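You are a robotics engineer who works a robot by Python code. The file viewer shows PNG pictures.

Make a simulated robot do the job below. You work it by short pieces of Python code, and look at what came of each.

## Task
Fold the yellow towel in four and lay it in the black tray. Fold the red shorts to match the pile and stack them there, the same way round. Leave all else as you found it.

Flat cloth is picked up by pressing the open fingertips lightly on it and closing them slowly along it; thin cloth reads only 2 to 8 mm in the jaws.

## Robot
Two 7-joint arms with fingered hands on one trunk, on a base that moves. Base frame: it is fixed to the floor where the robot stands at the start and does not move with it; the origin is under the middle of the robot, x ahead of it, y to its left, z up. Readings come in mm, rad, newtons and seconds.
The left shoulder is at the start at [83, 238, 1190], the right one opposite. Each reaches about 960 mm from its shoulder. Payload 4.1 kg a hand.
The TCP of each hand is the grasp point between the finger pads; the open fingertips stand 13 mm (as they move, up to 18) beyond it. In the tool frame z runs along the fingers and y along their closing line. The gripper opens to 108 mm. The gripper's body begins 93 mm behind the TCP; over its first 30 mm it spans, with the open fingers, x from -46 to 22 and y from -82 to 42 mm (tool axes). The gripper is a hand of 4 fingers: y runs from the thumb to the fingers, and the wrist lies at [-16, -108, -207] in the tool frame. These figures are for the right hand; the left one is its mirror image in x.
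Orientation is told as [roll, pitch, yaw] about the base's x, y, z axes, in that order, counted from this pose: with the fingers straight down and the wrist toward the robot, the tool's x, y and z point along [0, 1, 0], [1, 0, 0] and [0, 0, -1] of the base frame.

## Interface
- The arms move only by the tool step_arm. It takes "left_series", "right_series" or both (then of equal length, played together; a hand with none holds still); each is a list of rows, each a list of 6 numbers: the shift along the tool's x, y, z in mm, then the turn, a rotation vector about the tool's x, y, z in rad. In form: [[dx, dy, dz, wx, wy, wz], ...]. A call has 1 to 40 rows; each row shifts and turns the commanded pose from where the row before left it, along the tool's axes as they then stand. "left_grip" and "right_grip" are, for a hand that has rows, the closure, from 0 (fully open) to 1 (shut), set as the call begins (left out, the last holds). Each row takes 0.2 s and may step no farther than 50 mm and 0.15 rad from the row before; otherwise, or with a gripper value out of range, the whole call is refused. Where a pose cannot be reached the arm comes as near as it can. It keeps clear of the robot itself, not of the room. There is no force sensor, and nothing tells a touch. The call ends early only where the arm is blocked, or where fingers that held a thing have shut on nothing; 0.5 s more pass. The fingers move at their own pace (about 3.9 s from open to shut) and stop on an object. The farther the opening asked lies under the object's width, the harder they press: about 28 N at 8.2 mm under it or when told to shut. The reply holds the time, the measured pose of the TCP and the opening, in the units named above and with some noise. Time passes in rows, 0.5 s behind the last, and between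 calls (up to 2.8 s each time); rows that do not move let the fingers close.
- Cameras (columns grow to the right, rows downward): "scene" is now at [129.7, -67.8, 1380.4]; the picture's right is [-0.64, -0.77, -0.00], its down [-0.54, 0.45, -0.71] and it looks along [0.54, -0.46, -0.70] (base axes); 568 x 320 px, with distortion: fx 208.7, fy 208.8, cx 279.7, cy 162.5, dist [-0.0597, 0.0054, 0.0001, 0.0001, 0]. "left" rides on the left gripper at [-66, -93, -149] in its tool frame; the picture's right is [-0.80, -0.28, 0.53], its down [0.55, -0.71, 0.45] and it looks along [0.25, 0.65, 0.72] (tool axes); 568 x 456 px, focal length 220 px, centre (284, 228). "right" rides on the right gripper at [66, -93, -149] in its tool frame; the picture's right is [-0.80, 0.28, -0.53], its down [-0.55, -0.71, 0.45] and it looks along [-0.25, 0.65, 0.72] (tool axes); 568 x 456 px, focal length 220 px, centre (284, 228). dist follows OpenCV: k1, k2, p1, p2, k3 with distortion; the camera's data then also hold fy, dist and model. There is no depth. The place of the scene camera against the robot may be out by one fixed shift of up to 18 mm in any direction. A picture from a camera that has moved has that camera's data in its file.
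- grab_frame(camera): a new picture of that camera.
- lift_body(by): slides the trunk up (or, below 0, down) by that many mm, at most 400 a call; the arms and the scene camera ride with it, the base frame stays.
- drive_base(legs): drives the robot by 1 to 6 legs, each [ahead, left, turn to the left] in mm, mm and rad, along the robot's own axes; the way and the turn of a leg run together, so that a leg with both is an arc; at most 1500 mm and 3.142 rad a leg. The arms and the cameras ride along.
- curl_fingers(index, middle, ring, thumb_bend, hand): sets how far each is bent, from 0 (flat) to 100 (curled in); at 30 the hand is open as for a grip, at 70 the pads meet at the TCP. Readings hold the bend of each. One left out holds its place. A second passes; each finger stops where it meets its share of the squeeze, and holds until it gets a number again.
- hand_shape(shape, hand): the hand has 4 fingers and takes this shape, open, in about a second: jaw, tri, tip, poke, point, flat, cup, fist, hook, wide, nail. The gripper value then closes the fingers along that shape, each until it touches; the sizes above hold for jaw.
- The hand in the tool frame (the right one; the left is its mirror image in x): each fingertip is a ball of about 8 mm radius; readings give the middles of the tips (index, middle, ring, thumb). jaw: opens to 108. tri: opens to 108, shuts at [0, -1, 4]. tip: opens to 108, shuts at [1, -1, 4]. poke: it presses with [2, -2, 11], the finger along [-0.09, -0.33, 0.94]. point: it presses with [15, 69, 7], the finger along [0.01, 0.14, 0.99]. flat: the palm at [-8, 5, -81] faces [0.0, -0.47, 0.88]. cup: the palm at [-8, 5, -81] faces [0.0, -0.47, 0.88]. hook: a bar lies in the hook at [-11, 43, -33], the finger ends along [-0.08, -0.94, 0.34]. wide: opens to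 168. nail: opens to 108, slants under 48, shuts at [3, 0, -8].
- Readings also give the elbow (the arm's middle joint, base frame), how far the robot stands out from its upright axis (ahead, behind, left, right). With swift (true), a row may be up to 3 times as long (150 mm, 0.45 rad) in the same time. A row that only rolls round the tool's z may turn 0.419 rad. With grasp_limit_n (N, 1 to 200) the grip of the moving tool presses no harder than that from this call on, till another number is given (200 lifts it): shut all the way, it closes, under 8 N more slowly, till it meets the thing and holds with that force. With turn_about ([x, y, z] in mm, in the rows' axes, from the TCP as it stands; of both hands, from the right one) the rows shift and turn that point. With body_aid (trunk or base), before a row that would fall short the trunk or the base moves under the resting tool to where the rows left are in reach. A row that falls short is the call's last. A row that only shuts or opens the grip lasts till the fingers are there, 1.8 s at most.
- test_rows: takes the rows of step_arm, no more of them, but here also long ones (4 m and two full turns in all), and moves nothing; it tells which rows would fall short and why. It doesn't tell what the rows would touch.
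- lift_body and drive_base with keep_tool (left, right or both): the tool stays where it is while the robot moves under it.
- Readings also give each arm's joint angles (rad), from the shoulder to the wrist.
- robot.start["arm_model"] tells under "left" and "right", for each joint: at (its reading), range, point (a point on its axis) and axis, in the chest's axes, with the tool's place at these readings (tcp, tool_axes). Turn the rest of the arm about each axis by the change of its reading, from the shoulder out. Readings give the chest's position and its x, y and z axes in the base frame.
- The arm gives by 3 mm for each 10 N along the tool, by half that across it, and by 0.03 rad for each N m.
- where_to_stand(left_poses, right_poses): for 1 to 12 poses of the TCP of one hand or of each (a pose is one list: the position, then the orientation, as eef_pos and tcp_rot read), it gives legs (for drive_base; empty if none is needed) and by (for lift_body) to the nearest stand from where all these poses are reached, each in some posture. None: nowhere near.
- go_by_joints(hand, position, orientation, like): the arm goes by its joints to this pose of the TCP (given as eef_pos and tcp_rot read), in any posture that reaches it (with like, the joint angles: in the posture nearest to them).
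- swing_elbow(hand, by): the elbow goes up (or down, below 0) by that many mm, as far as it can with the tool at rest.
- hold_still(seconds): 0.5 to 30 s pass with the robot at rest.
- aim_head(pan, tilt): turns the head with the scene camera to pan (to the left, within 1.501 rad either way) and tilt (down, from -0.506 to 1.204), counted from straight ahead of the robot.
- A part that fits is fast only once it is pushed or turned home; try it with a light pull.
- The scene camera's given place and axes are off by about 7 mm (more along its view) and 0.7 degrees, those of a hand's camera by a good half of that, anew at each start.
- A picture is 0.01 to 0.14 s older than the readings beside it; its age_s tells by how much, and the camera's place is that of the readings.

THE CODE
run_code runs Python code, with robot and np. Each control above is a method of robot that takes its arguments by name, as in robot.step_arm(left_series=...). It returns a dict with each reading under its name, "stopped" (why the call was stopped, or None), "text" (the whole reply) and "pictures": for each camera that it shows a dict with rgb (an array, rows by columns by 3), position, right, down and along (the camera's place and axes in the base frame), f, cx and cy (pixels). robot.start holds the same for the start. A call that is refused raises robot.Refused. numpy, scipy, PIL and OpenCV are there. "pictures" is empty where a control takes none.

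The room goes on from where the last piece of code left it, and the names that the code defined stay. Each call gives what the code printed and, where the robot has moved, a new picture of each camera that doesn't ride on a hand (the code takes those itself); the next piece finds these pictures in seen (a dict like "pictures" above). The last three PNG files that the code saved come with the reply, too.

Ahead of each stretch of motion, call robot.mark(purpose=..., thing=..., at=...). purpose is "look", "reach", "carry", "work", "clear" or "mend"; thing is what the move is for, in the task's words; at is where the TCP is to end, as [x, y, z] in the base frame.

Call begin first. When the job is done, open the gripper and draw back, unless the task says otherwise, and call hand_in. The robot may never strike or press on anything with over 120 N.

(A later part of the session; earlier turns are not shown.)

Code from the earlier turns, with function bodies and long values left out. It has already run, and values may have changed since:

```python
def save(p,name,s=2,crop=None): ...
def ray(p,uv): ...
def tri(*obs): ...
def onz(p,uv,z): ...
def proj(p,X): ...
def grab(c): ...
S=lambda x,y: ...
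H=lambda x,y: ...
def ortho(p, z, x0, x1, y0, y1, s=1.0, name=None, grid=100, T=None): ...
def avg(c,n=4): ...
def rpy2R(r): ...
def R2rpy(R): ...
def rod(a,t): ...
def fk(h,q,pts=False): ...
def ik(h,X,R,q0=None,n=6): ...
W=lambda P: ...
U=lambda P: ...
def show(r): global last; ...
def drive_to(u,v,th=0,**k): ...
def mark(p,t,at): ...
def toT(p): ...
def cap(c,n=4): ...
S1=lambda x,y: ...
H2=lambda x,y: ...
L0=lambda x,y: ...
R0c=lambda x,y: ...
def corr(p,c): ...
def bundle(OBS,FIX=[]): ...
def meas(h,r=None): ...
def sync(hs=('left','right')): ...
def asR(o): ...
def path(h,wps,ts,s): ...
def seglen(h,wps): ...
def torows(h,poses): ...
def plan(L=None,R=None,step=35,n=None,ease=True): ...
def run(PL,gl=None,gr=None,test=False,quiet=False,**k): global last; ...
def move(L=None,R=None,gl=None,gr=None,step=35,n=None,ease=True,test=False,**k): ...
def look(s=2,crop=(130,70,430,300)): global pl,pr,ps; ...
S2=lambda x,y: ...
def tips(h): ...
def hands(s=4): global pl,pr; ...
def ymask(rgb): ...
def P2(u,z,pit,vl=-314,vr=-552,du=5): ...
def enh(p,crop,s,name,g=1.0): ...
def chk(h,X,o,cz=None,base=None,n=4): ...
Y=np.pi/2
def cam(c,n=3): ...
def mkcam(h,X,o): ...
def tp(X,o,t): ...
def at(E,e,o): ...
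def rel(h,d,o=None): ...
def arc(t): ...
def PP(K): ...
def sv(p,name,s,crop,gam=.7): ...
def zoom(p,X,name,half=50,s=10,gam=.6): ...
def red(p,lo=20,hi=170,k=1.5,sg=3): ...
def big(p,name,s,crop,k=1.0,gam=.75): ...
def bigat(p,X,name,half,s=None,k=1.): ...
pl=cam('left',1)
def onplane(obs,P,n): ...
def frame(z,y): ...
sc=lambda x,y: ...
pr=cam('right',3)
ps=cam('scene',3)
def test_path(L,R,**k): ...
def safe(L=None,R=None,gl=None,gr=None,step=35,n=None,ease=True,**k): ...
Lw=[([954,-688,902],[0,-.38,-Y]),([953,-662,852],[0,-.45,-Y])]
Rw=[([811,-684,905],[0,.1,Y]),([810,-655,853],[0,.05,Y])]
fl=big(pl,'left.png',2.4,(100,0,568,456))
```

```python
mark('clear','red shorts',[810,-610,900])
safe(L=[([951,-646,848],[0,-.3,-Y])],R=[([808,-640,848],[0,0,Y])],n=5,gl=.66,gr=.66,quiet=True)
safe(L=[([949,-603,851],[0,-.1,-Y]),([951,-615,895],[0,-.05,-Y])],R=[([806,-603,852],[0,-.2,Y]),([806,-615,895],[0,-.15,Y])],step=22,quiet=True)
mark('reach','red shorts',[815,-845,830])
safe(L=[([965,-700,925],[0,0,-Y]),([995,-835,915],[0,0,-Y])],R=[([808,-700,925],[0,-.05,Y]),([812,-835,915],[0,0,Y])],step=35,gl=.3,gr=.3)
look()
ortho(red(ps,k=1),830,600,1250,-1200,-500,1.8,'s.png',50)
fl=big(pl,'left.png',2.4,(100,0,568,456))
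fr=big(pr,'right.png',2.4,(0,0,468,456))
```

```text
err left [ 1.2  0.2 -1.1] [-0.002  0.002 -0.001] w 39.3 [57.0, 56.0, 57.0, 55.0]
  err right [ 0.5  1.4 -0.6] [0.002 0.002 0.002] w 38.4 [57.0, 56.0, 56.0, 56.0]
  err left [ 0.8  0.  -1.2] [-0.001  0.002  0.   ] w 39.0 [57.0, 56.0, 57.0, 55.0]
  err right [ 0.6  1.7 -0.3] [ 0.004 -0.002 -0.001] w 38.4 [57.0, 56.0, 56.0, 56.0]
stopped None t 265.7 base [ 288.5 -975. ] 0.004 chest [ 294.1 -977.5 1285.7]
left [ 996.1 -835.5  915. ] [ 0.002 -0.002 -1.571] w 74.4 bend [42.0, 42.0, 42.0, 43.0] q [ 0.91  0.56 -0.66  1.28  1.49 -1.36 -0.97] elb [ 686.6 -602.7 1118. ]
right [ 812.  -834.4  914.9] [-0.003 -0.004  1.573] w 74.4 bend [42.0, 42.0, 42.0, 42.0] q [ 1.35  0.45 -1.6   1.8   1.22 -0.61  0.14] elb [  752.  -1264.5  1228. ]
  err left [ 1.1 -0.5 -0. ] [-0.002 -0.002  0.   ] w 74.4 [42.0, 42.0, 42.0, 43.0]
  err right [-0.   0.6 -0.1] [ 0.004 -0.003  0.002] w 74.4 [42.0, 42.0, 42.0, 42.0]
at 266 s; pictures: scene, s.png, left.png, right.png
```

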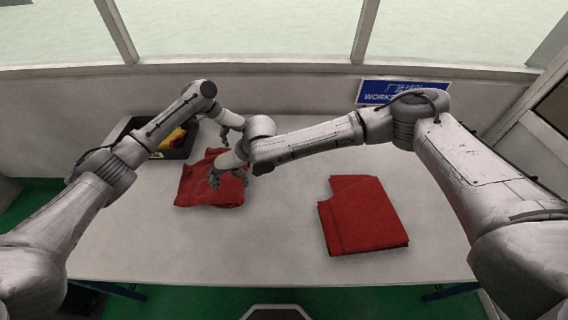

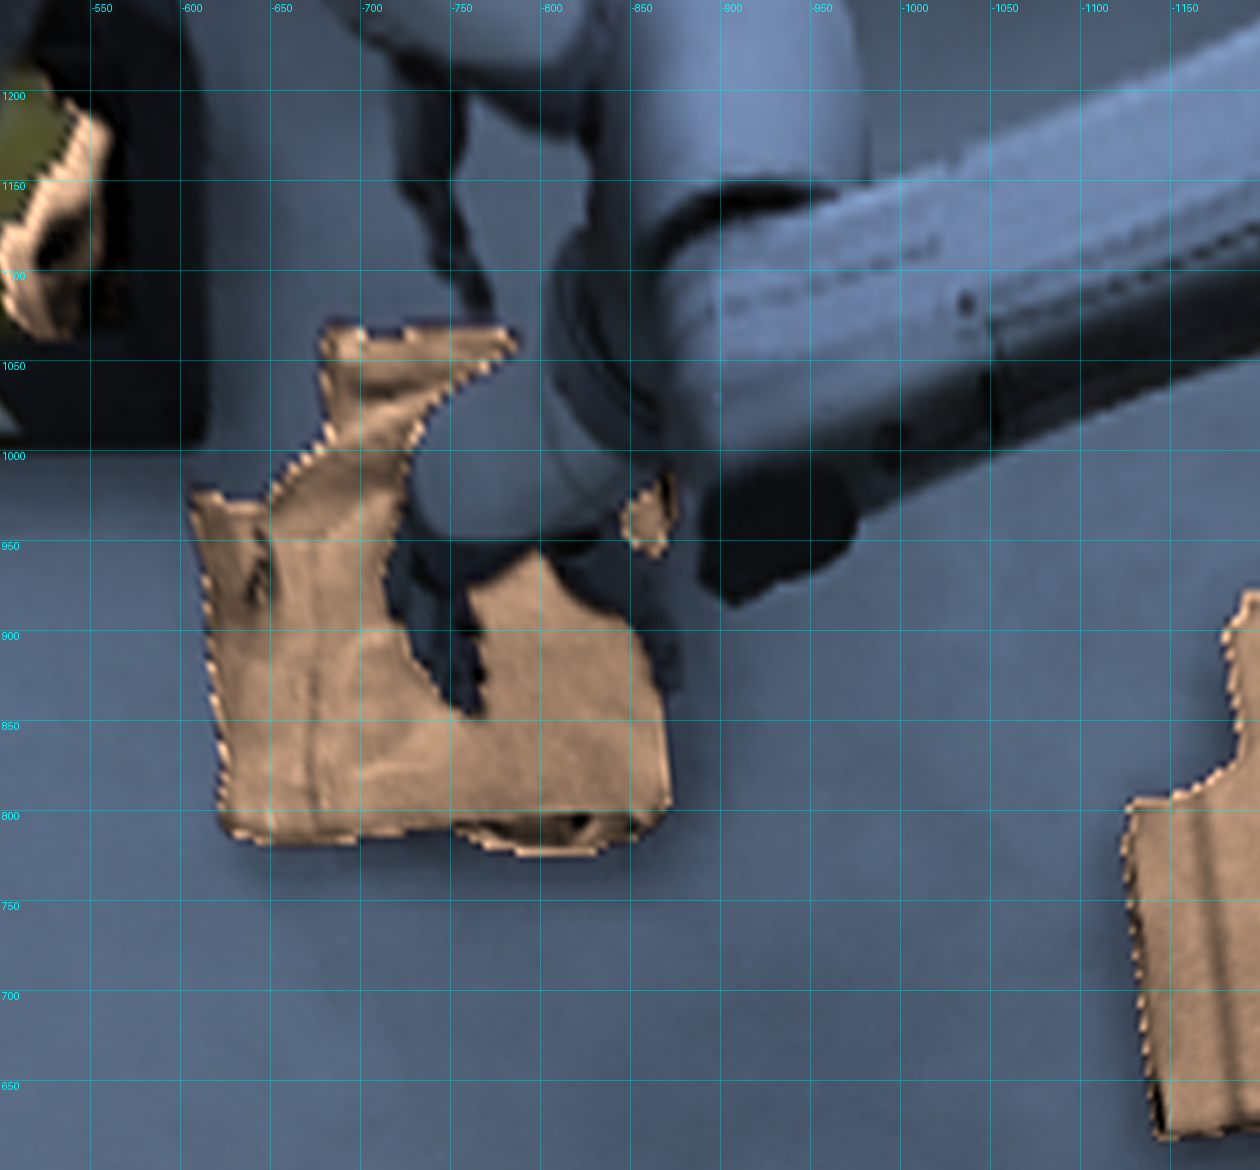

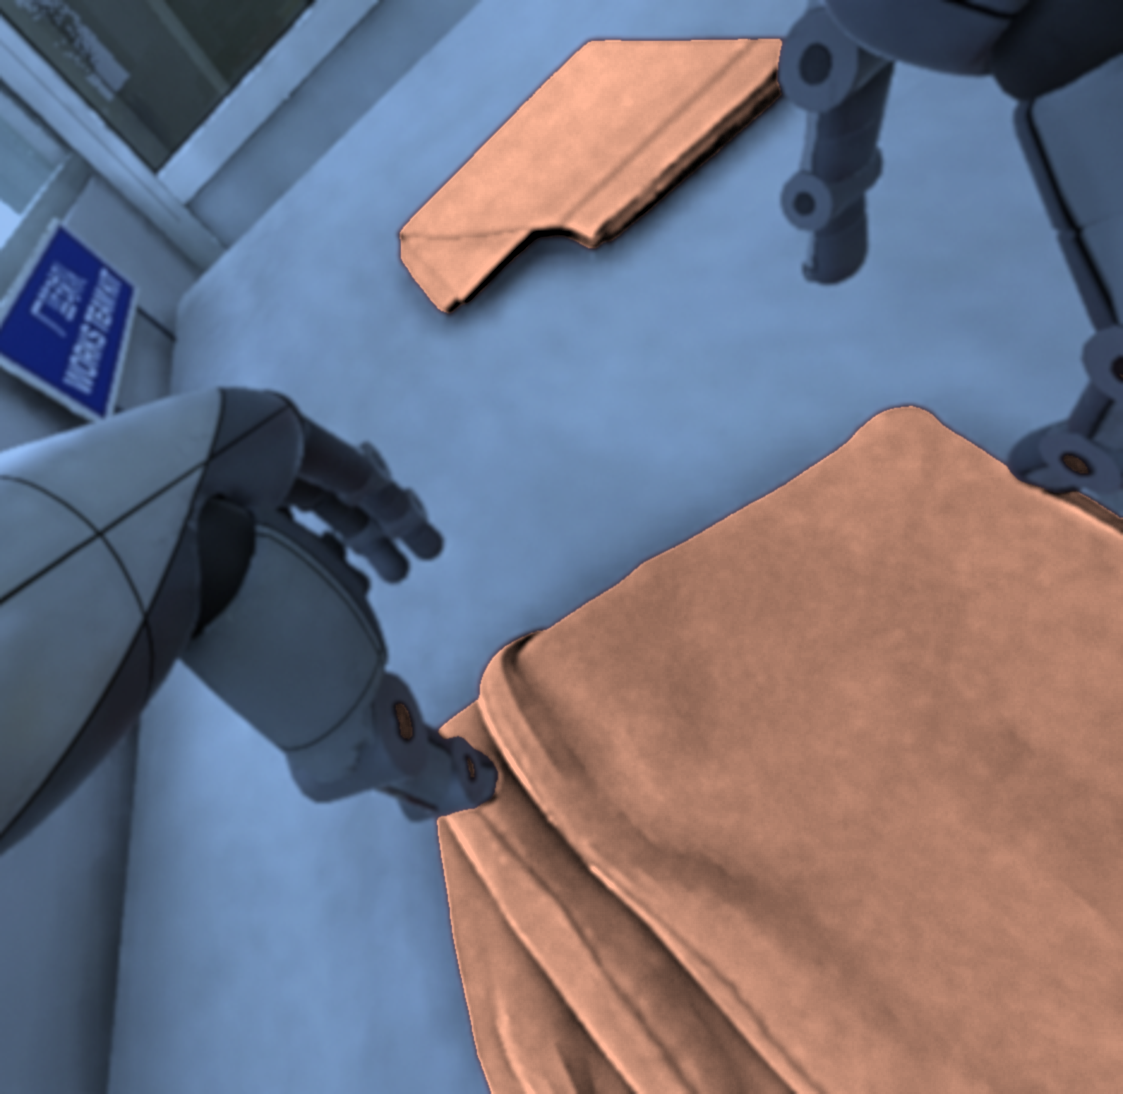

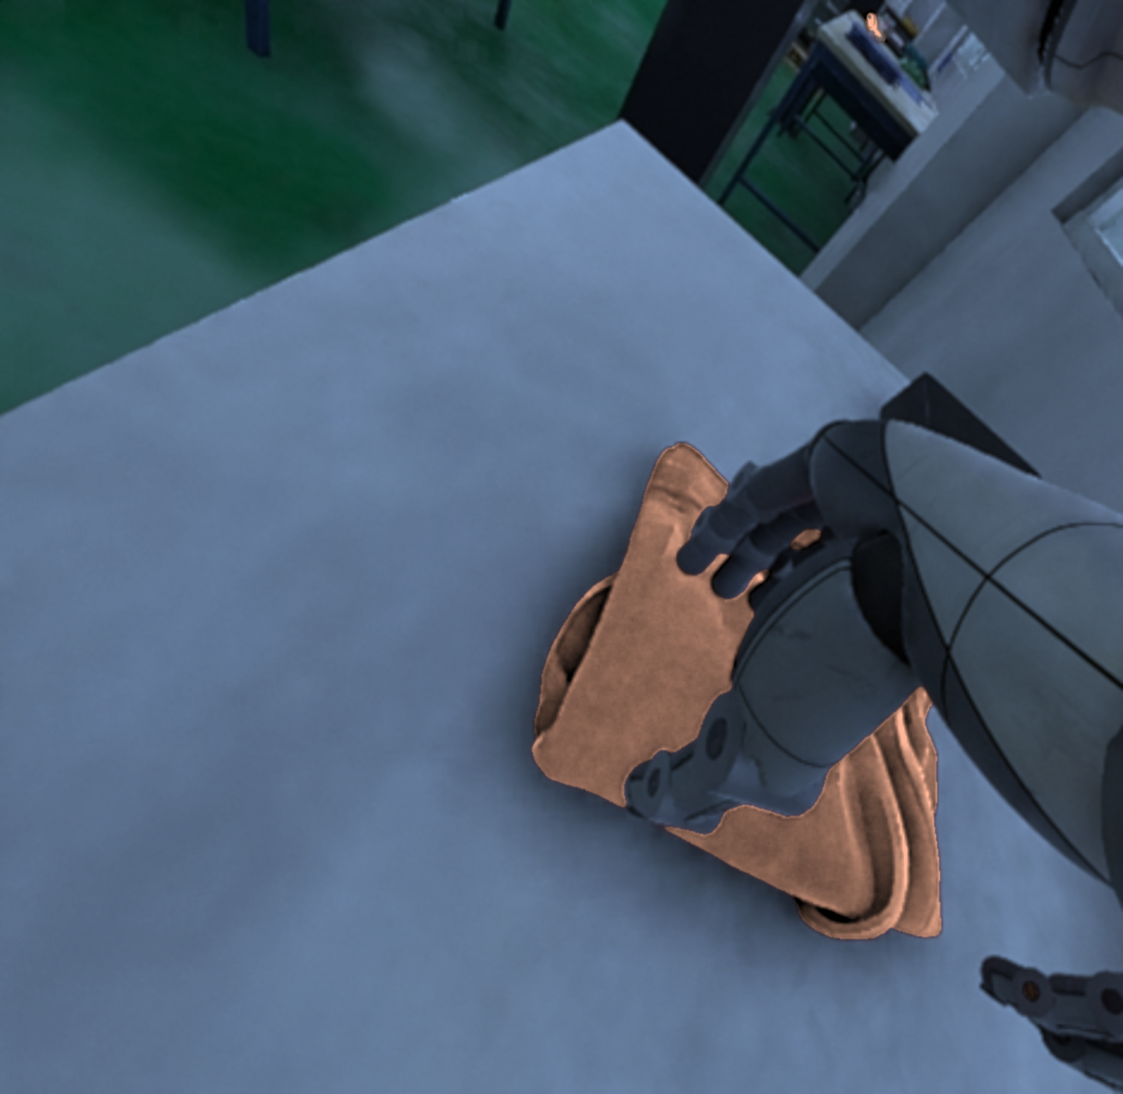

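```python
print('near crease corner',tri(fl(900,407),fr(540,765)))
print('cuff start',tri(fl(540,630),fr(800,897)))
print('cuff far',tri(fl(482,690),fr(895,915)))
print('inner corner',tri(fl(440,730),fr(940,932)))
for z in (825,840,855):
    print(z,[onz(*fl(*a),z) for a in [(850,440),(650,560),(540,630),(482,690),(590,865),(800,1090),(640,1090),(440,820),(490,1090)]])
    print(z,[onz(*fr(*a),z) for a in [(550,780),(620,805),(700,845),(800,897),(850,938),(940,932)]])
f1=big(pr,'right.png',10,(300,280,410,400))
f2=big(pl,'left.png',6,(260,240,460,456))
```

```text
near crease corner (array([ 799.1, -867.4,  829.3]), [0.7, 0.7])
cuff start (array([ 973.1, -866.9,  814.8]), [8.5, 8.5])
cuff far (array([1016.6, -853.5,  831.3]), [0.5, 0.5])
inner corner (array([1047.9, -849. ,  831.9]), [3.8, 3.8])
825 [array([ 818.4, -868.3,  825. ]), array([ 914.5, -869.4,  825. ]), array([ 977.6, -868.1,  825. ]), array([1018.6, -856.2,  825. ]), array([1002.3, -768.6,  825. ]), array([ 970.5, -697. ,  825. ]), array([1016.9, -707.1,  825. ]), array([1062.1, -810.1,  825. ]), array([1071.6, -719. ,  825. ])]
825 [array([ 807.7, -870.3,  825. ]), array([ 843.2, -866.3,  825. ]), array([ 889.8, -865.8,  825. ]), array([ 954.9, -866.1,  825. ]), array([ 991.3, -872.7,  825. ]), array([1062.1, -848. ,  825. ])]
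840 [array([ 825.4, -860.1,  840. ]), array([ 915.4, -861. ,  840. ]), array([ 974.5, -859.9,  840. ]), array([1012.9, -848.7,  840. ]), array([ 997.6, -766.6,  840. ]), array([ 967.8, -699.6,  840. ]), array([1011.3, -709. ,  840. ]), array([1053.6, -805.5,  840. ]), array([1062.5, -720.2,  840. ])]
840 [array([ 803.5, -874.2,  840. ]), array([ 836.9, -870.4,  840. ]), array([ 880.6, -870. ,  840. ]), array([ 941.8, -870.2,  840. ]), array([ 975.9, -876.5,  840. ]), array([1042.4, -853.3,  840. ])]
855 [array([ 832.3, -851.8,  855. ]), array([ 916.2, -852.7,  855. ]), array([ 971.3, -851.6,  855. ]), array([1007.1, -841.2,  855. ]), array([ 992.9, -764.7,  855. ]), array([ 965.1, -702.2,  855. ]), array([1005.6, -711. ,  855. ]), array([1045.1, -801. ,  855. ]), array([1053.4, -721.4,  855. ])]
855 [array([ 799.4, -878.1,  855. ]), array([ 830.6, -874.6,  855. ]), array([ 871.5, -874.2,  855. ]), array([ 928.6, -874.4,  855. ]), array([ 960.5, -880.2,  855. ]), array([1022.6, -858.6,  855. ])]
at 266 s; pictures: right.png, left.png
```

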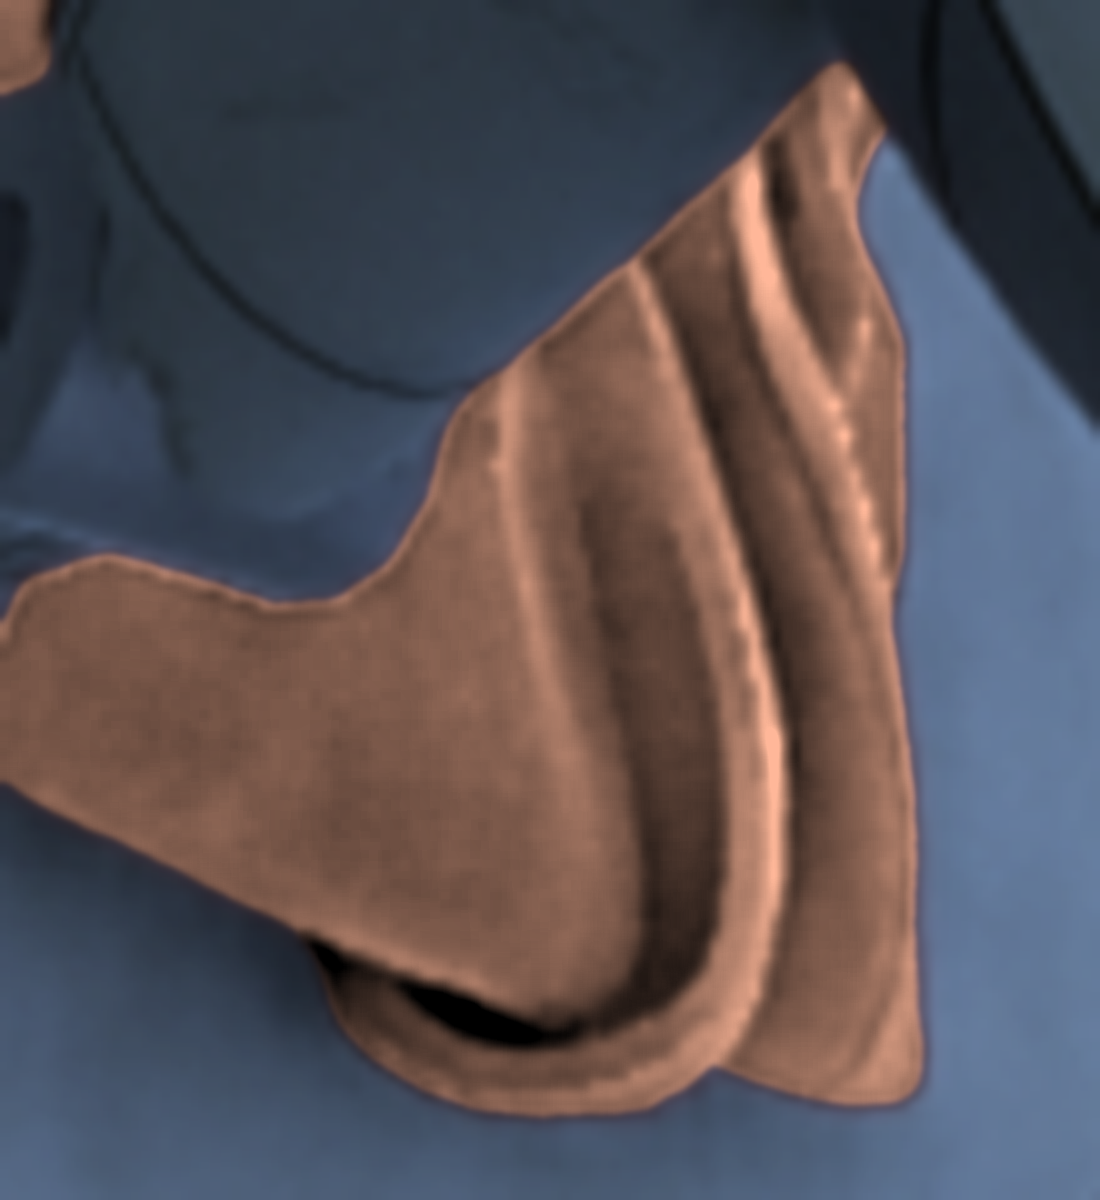

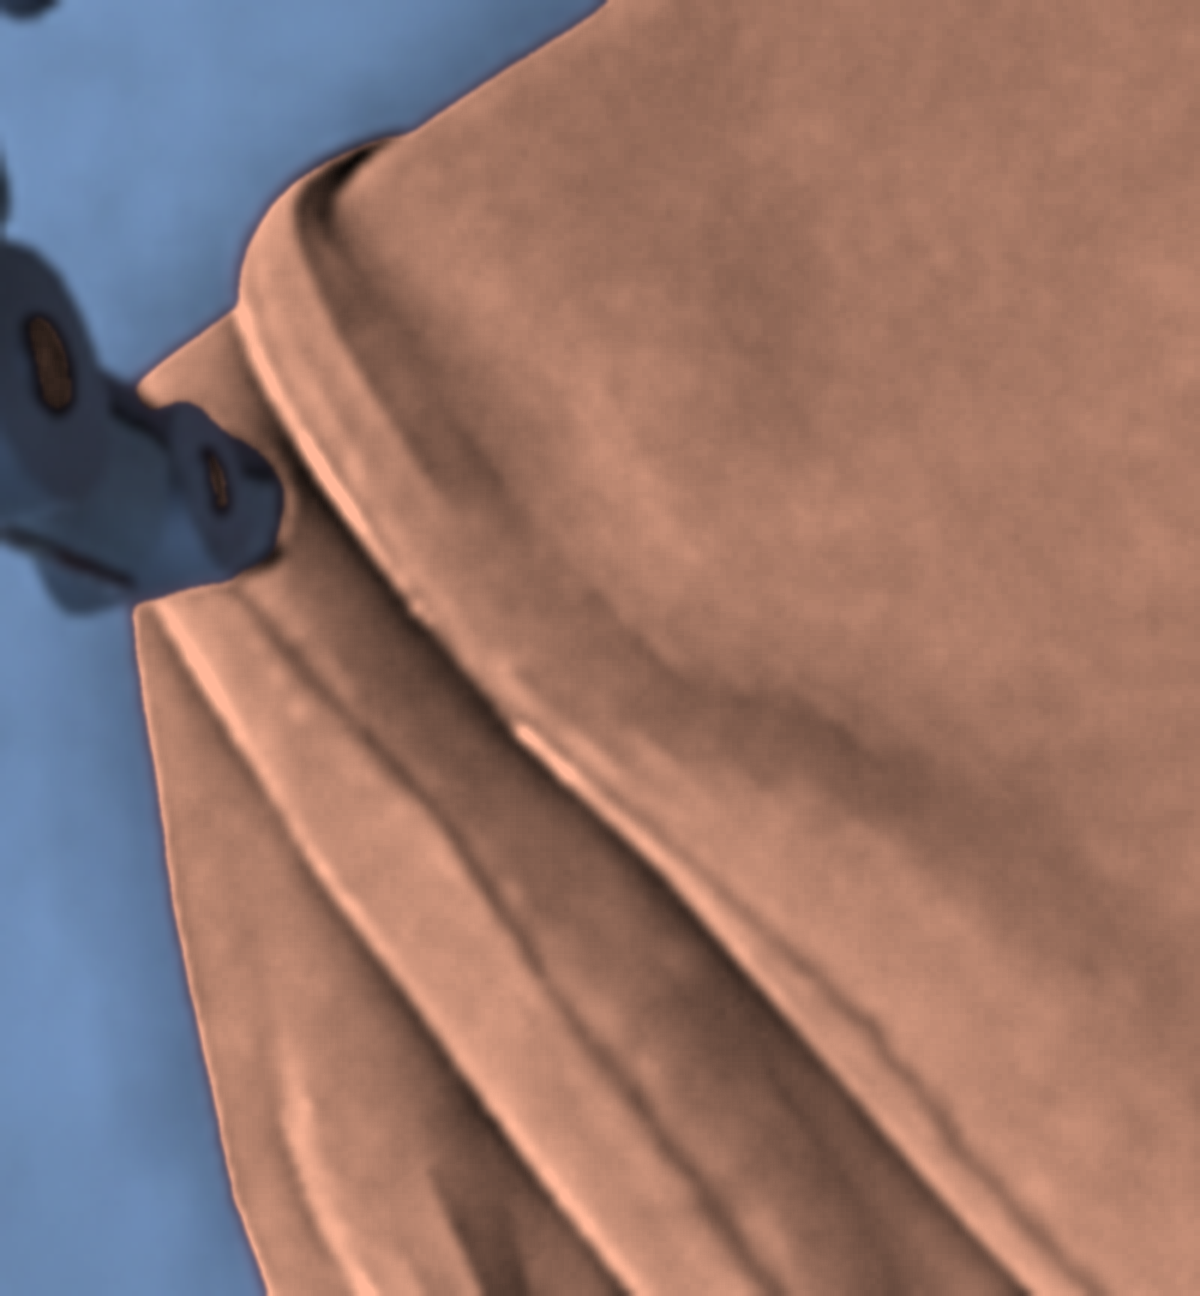

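```python
oR=[0,-.35,Y];oL=[0,.45,-Y]
A=dict(L=[([945,-842,868],[0,.3,-Y]),([922,-842,829],oL)],R=[([816,-842,868],[0,-.25,Y]),([818,-843,824.5],oR)])
test_path(A['L']+[([1025,-834,829],oL)],A['R']+[([818,-832,817],oR)],step=18)
for h,X,o,T in (('left',[922,-842,829],oL,[[-9.3,37,3.8],[9.5,38.5,4],[29,38,1.3],[2.8,-37.5,3]]),('right',[818,-843,824.5],oR,[[9.3,37,3.8],[-9.5,38.5,4],[-29,38,1.3],[-2.8,-37.5,3]])):
    print((np.array(T)@rpy2R(o).T+X).round(1))
```

```text
every row is in reach
left fingertips at the last pose, as now bent (base frame): [[921.0, -974.0, 805.0], [939.0, -976.0, 805.0], [957.0, -980.0, 809.0], [943.0, -894.0, 846.0]]
right fingertips at the last pose, as now bent (base frame): [[723.0, -867.0, 829.0], [742.0, -869.0, 829.0], [760.0, -871.0, 833.0], [728.0, -953.0, 799.0]]
[[ 912.7 -873.7  809.5]
 [ 931.5 -874.9  808.7]
 [ 951.  -875.7  811.3]
 [ 924.8 -806.9  842.6]]
[[ 808.7 -806.9  833.6]
 [ 827.5 -805.5  833.9]
 [ 847.  -806.9  836.3]
 [ 820.8 -877.2  808.8]]
at 266 s; pictures: scene
```

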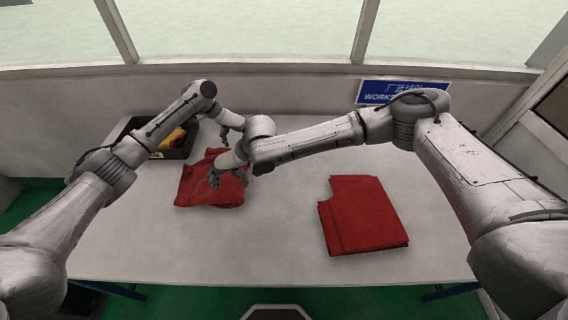

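```python
mark('reach','red shorts',[818,-843,824])
safe(L=[([945,-845,870],[0,.3,-Y]),([922,-843,830.5],oL)],R=[([816,-844,868],[0,-.25,Y]),([818,-843,824.5],oR)],step=16,gl=.44,gr=.42)
safe(R=[([818,-838,816.5],oR)],n=11,ease=False,gr=1)
look()
fl=big(pl,'left.png',2.4,(100,0,568,456))
fr=big(pr,'right.png',4,(180,160,480,456))
```

```text
stopped None t 269.2 base [ 288.5 -975. ] 0.006 chest [ 292.6 -978.2 1284.8]
left [ 923.3 -842.6  830.5] [ 0.002  0.445 -1.566] w 59.7 bend [48.0, 48.0, 47.0, 48.0] q [ 0.86  0.53 -0.97  1.49  1.11 -1.41 -0.61] elb [ 672.6 -613.2 1087. ]
right [ 820.9 -843.4  825.7] [-0.005 -0.345  1.576] w 60.9 bend [47.0, 47.0, 47.0, 48.0] q [ 1.15  0.48 -1.67  1.64  1.48 -0.16 -0.36] elb [  725.1 -1295.4  1155. ]
  err left [ 1.3  0.4 -0. ] [-0.005 -0.002  0.004] w 59.7 [48.0, 48.0, 47.0, 48.0]
  err right [ 2.9 -0.4  1.2] [-0.005 -0.005  0.003] w 60.9 [47.0, 47.0, 47.0, 48.0]
stopped None t 275.3 base [ 288.5 -975.1] 0.004 chest [ 292.3 -978.9 1286.5]
left [ 923.2 -843.1  830.7] [ 0.002  0.445 -1.566] w 59.7 bend [48.0, 48.0, 47.0, 48.0] q [ 0.86  0.53 -0.97  1.49  1.1  -1.41 -0.61] elb [ 672.7 -614.2 1088. ]
right [ 819.1 -838.1  822.2] [-0.007 -0.352  1.58 ] w 0.0 bend [69.0, 71.0, 71.0, 64.0] q [ 1.1   0.46 -1.61  1.62  1.49 -0.2  -0.42] elb [  717.9 -1294.2  1140. ]
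  err right [ 1.1 -0.1  5.7] [ 0.002 -0.007  0.006] w 0.0 [69.0, 71.0, 71.0, 64.0]
at 281 s; pictures: scene, s.png, left.png, right.png
```

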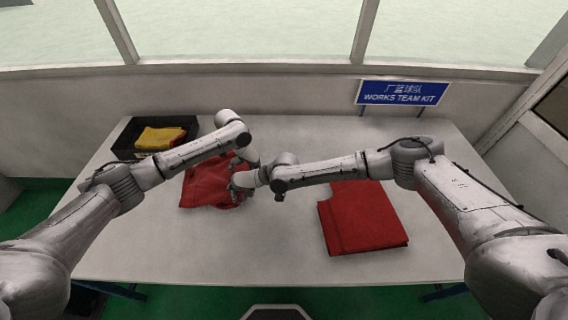

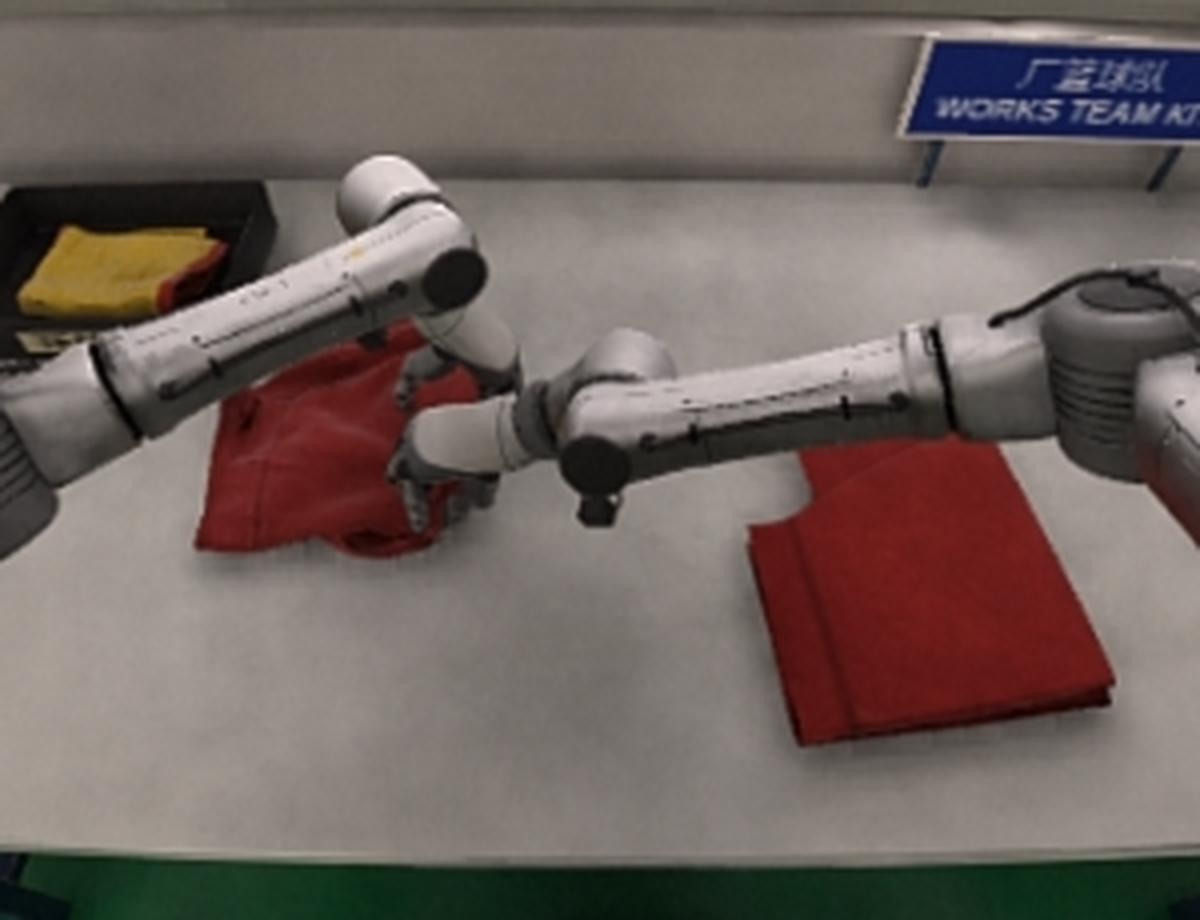

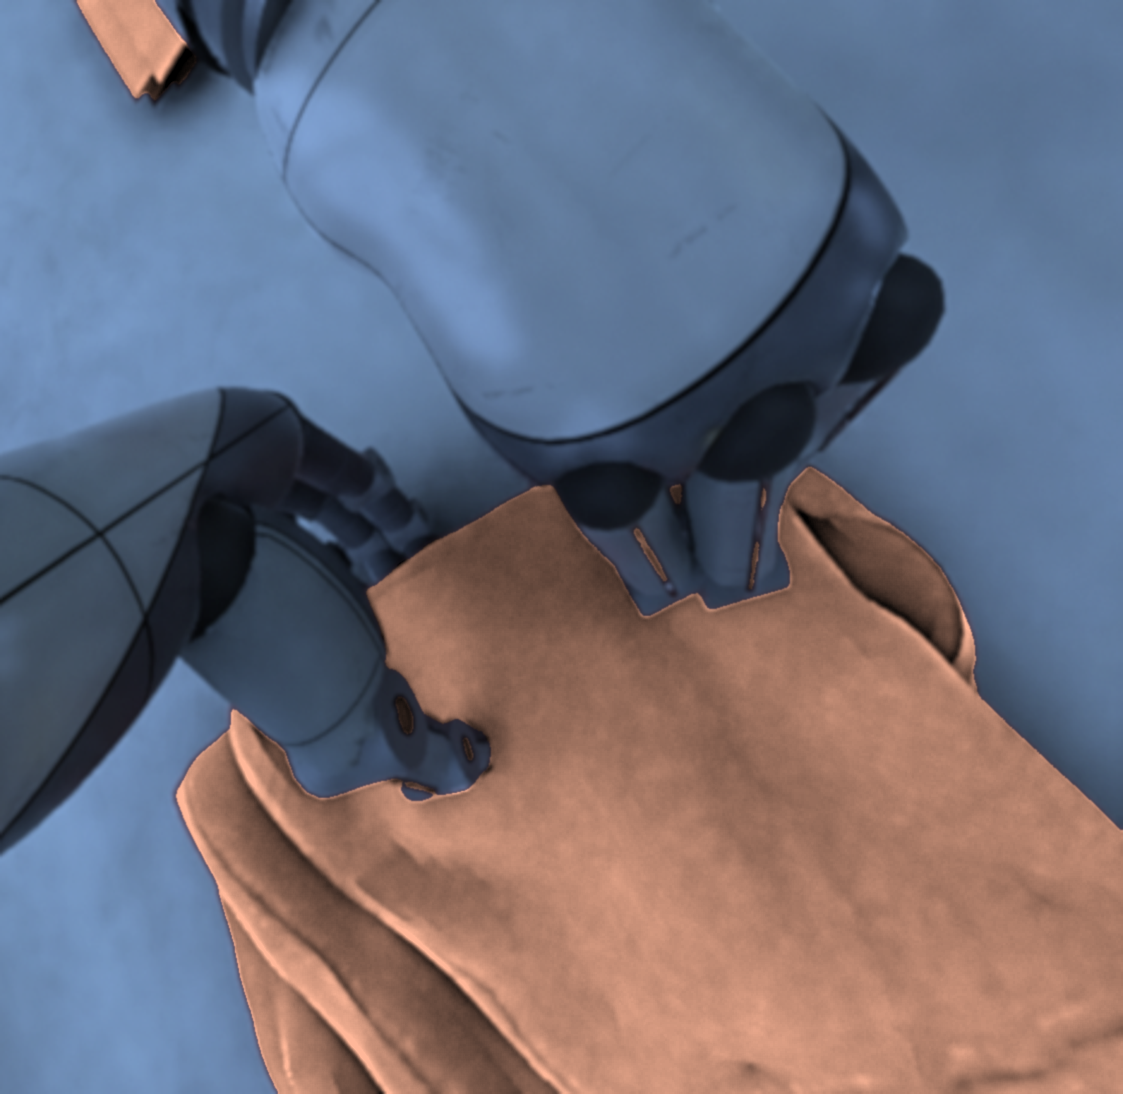

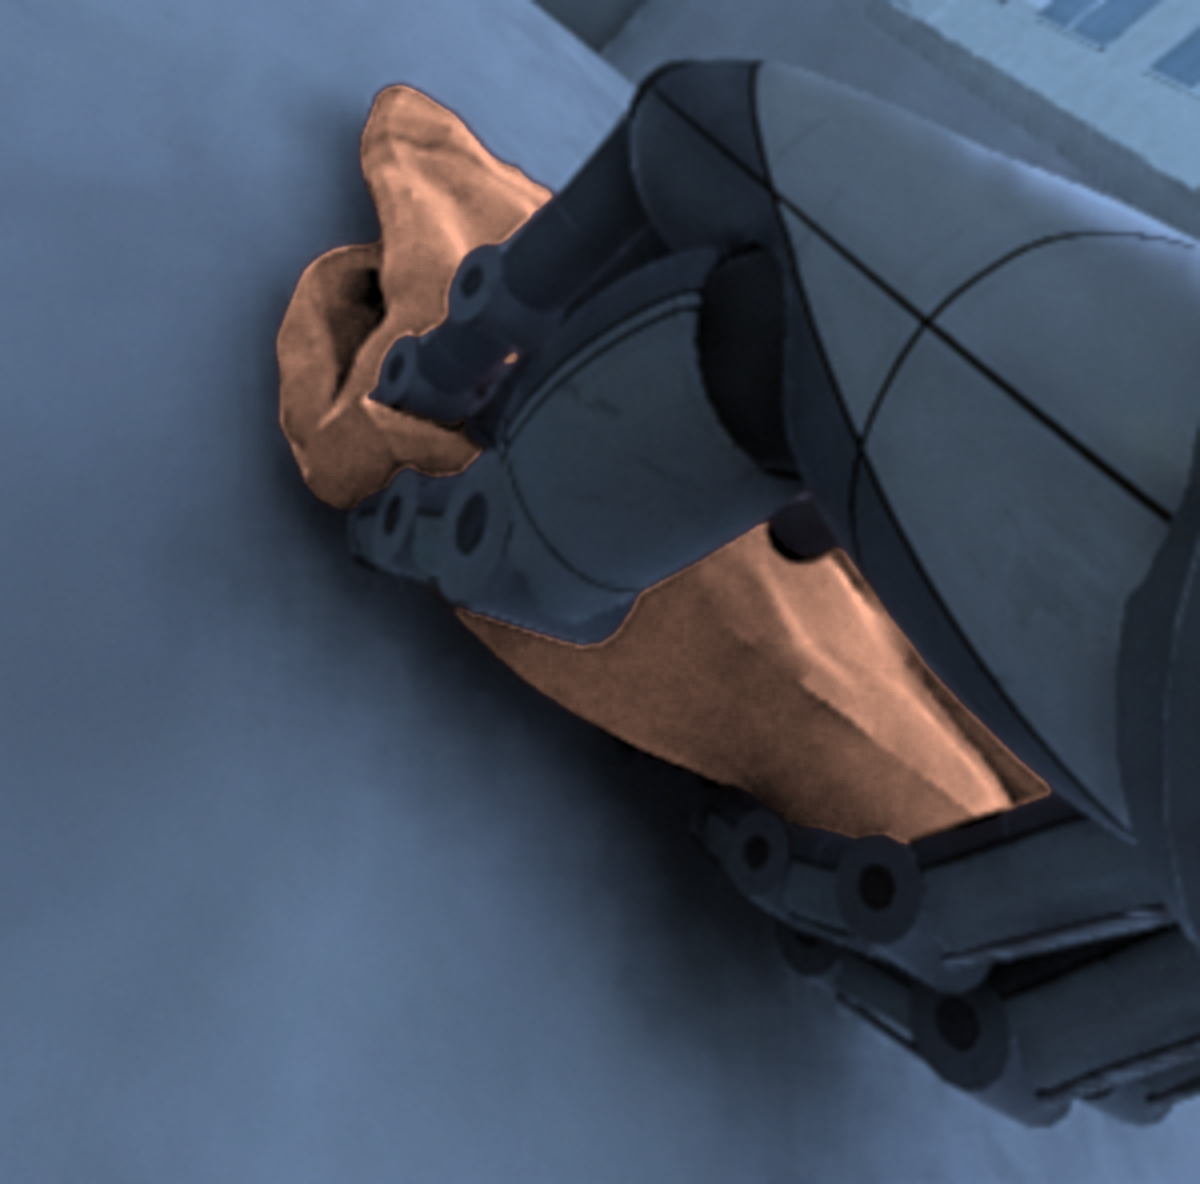

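```python
mark('work','red shorts',[1022,-820,830])
safe(L=[([945,-831,830],oL),([1022,-820,830],oL)],R=[([818,-838,820],oR),([818,-838,821],oR)],step=14)
look()
fl=big(pl,'left.png',2.4,(100,0,568,456))
fr=big(pr,'right.png',4,(180,160,480,456))
```

```text
stopped None t 283.9 base [ 288.5 -975. ] 0.004 chest [ 293.4 -978.5 1286.5]
left [1023.5 -819.4  829.5] [ 0.002  0.445 -1.566] w 61.2 bend [47.0, 48.0, 48.0, 48.0] q [ 1.05  0.36 -0.96  0.9   1.22 -1.33 -0.96] elb [ 719.1 -691.8 1130. ]
right [ 819.2 -837.6  823.7] [-0.005 -0.353  1.58 ] w 0.0 bend [69.0, 71.0, 71.0, 64.0] q [ 1.1   0.46 -1.61  1.63  1.47 -0.2  -0.4 ] elb [  718.  -1295.2  1140. ]
  err left [ 1.5  0.6 -0.5] [-0.005 -0.002  0.004] w 61.2 [47.0, 48.0, 48.0, 48.0]
  err right [1.2 0.4 2.7] [ 0.003 -0.005  0.007] w 0.0 [69.0, 71.0, 71.0, 64.0]
at 289 s; pictures: scene, s.png, left.png, right.png
```

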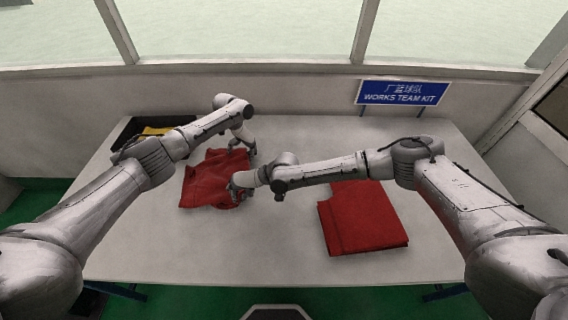

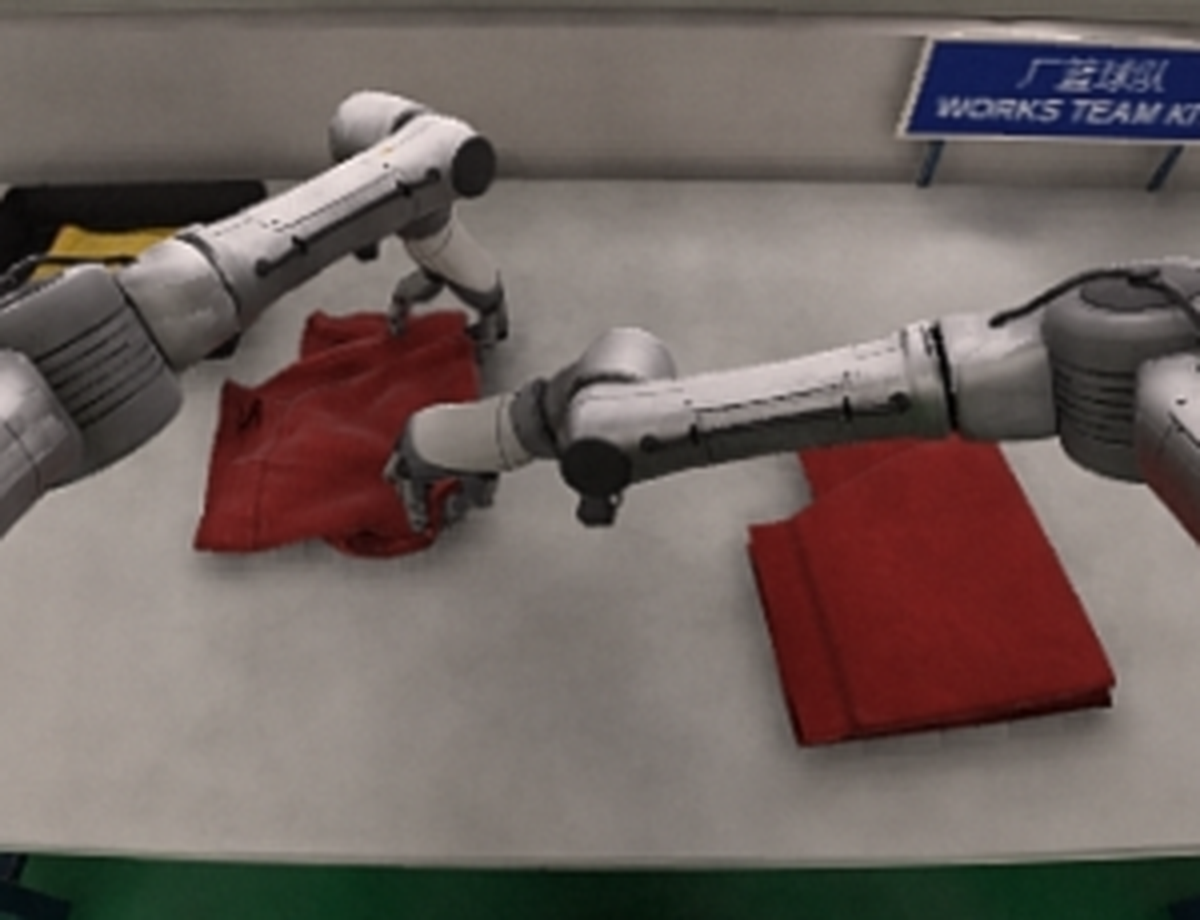

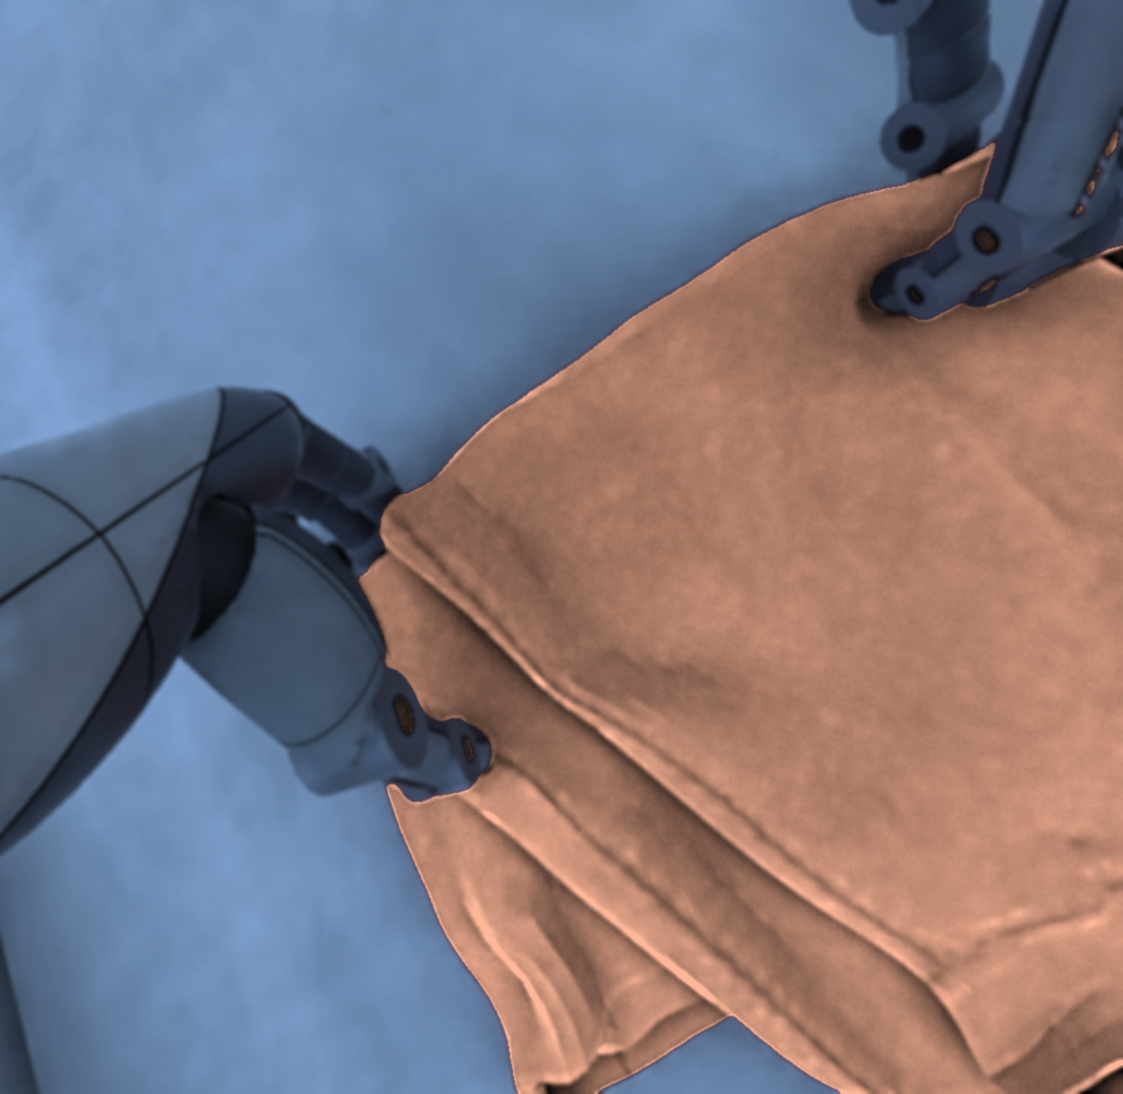

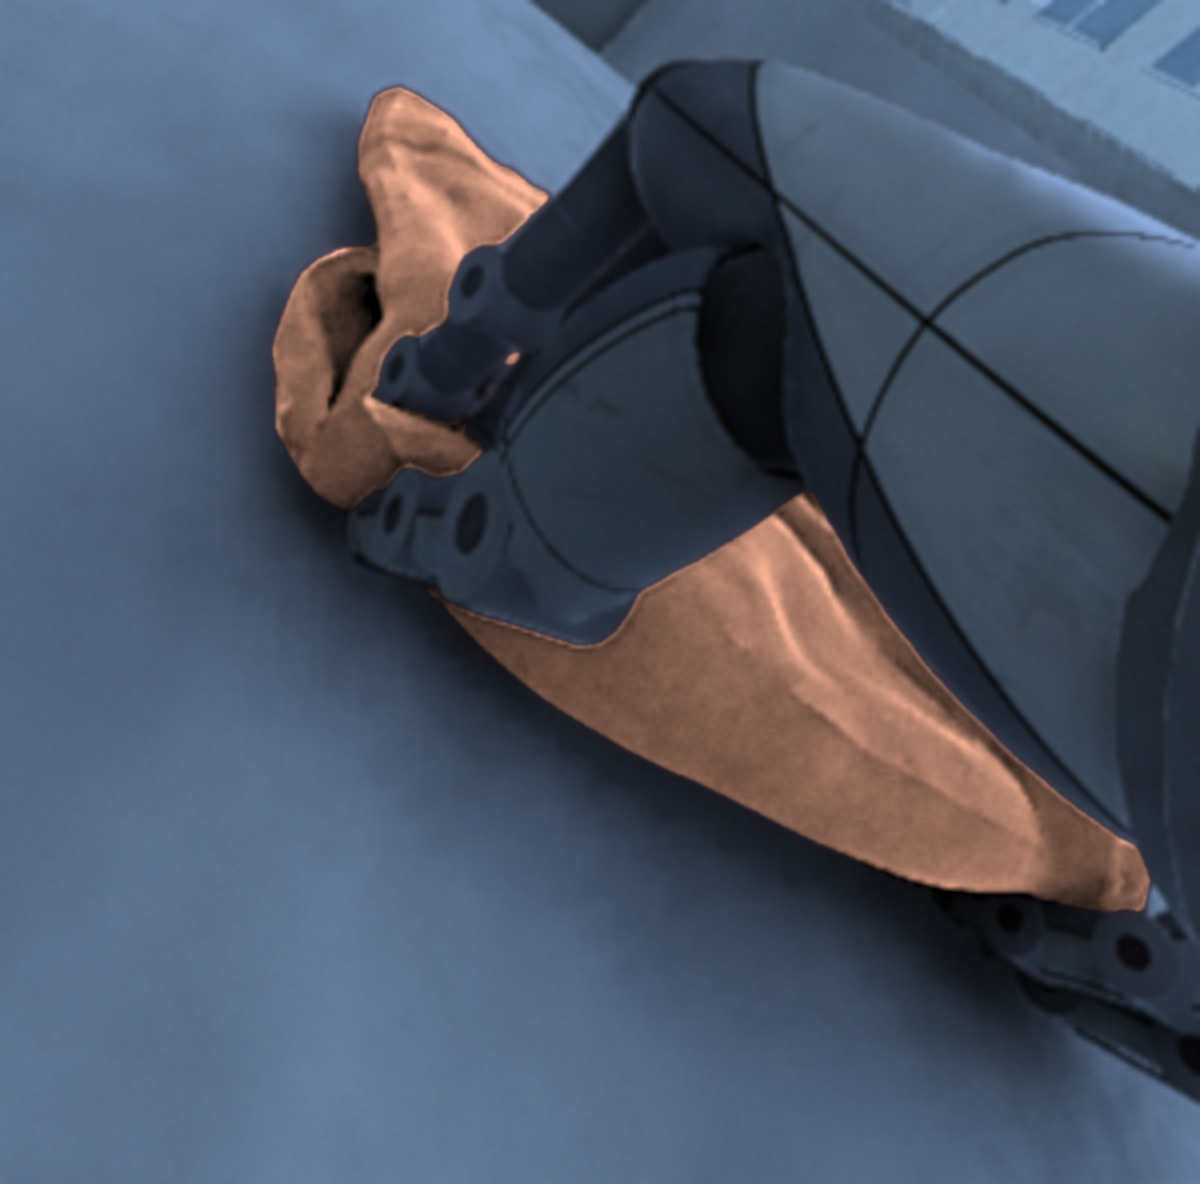

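```python
print(tips('left'),tips('right'))
print(tri(fl(383,525),fr(1147,880)))
for z in (835,848):
    print(z,[onz(*fl(*a),z) for a in [(383,535),(480,630),(560,700),(750,850),(935,985),(990,1075),(490,420),(740,248),(900,185)]])
sv(pr,'right.png',8,(350,330,500,440),.35)
ortho(red(ps,k=1),830,600,1250,-1200,-500,1.8,'s.png',50)
```

```text
[[1014.8 -851.4  808.5]
 [1033.1 -852.6  809.2]
 [1052.4 -853.9  813.8]
 [1027.9 -784.1  843.8]] [[ 810.1 -832.2  819.8]
 [ 833.1 -831.   820.4]
 [ 847.1 -835.1  823.6]
 [ 819.1 -851.8  814.7]]
(array([1012.1, -862.4,  848.2]), [2.6, 2.6])
835 [array([1016.9, -862.2,  835. ]), array([1003.2, -814.9,  835. ]), array([ 992.2, -783.7,  835. ]), array([ 968.8, -727.3,  835. ]), array([ 949.8, -687. ,  835. ]), array([ 951.2, -668.1,  835. ]), array([ 962.8, -873.5,  835. ]), array([ 874.1, -870. ,  835. ]), array([ 836.4, -856.9,  835. ])]
848 [array([1012.1, -857.1,  848. ]), array([ 999.5, -813.4,  848. ]), array([ 989.4, -784.7,  848. ]), array([ 967.7, -732.5,  848. ]), array([ 950.2, -695.3,  848. ]), array([ 951.5, -677.9,  848. ]), array([ 962.2, -867.5,  848. ]), array([ 880.3, -864.2,  848. ]), array([ 845.5, -852.2,  848. ])]
at 289 s; pictures: right.png, s.png
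```

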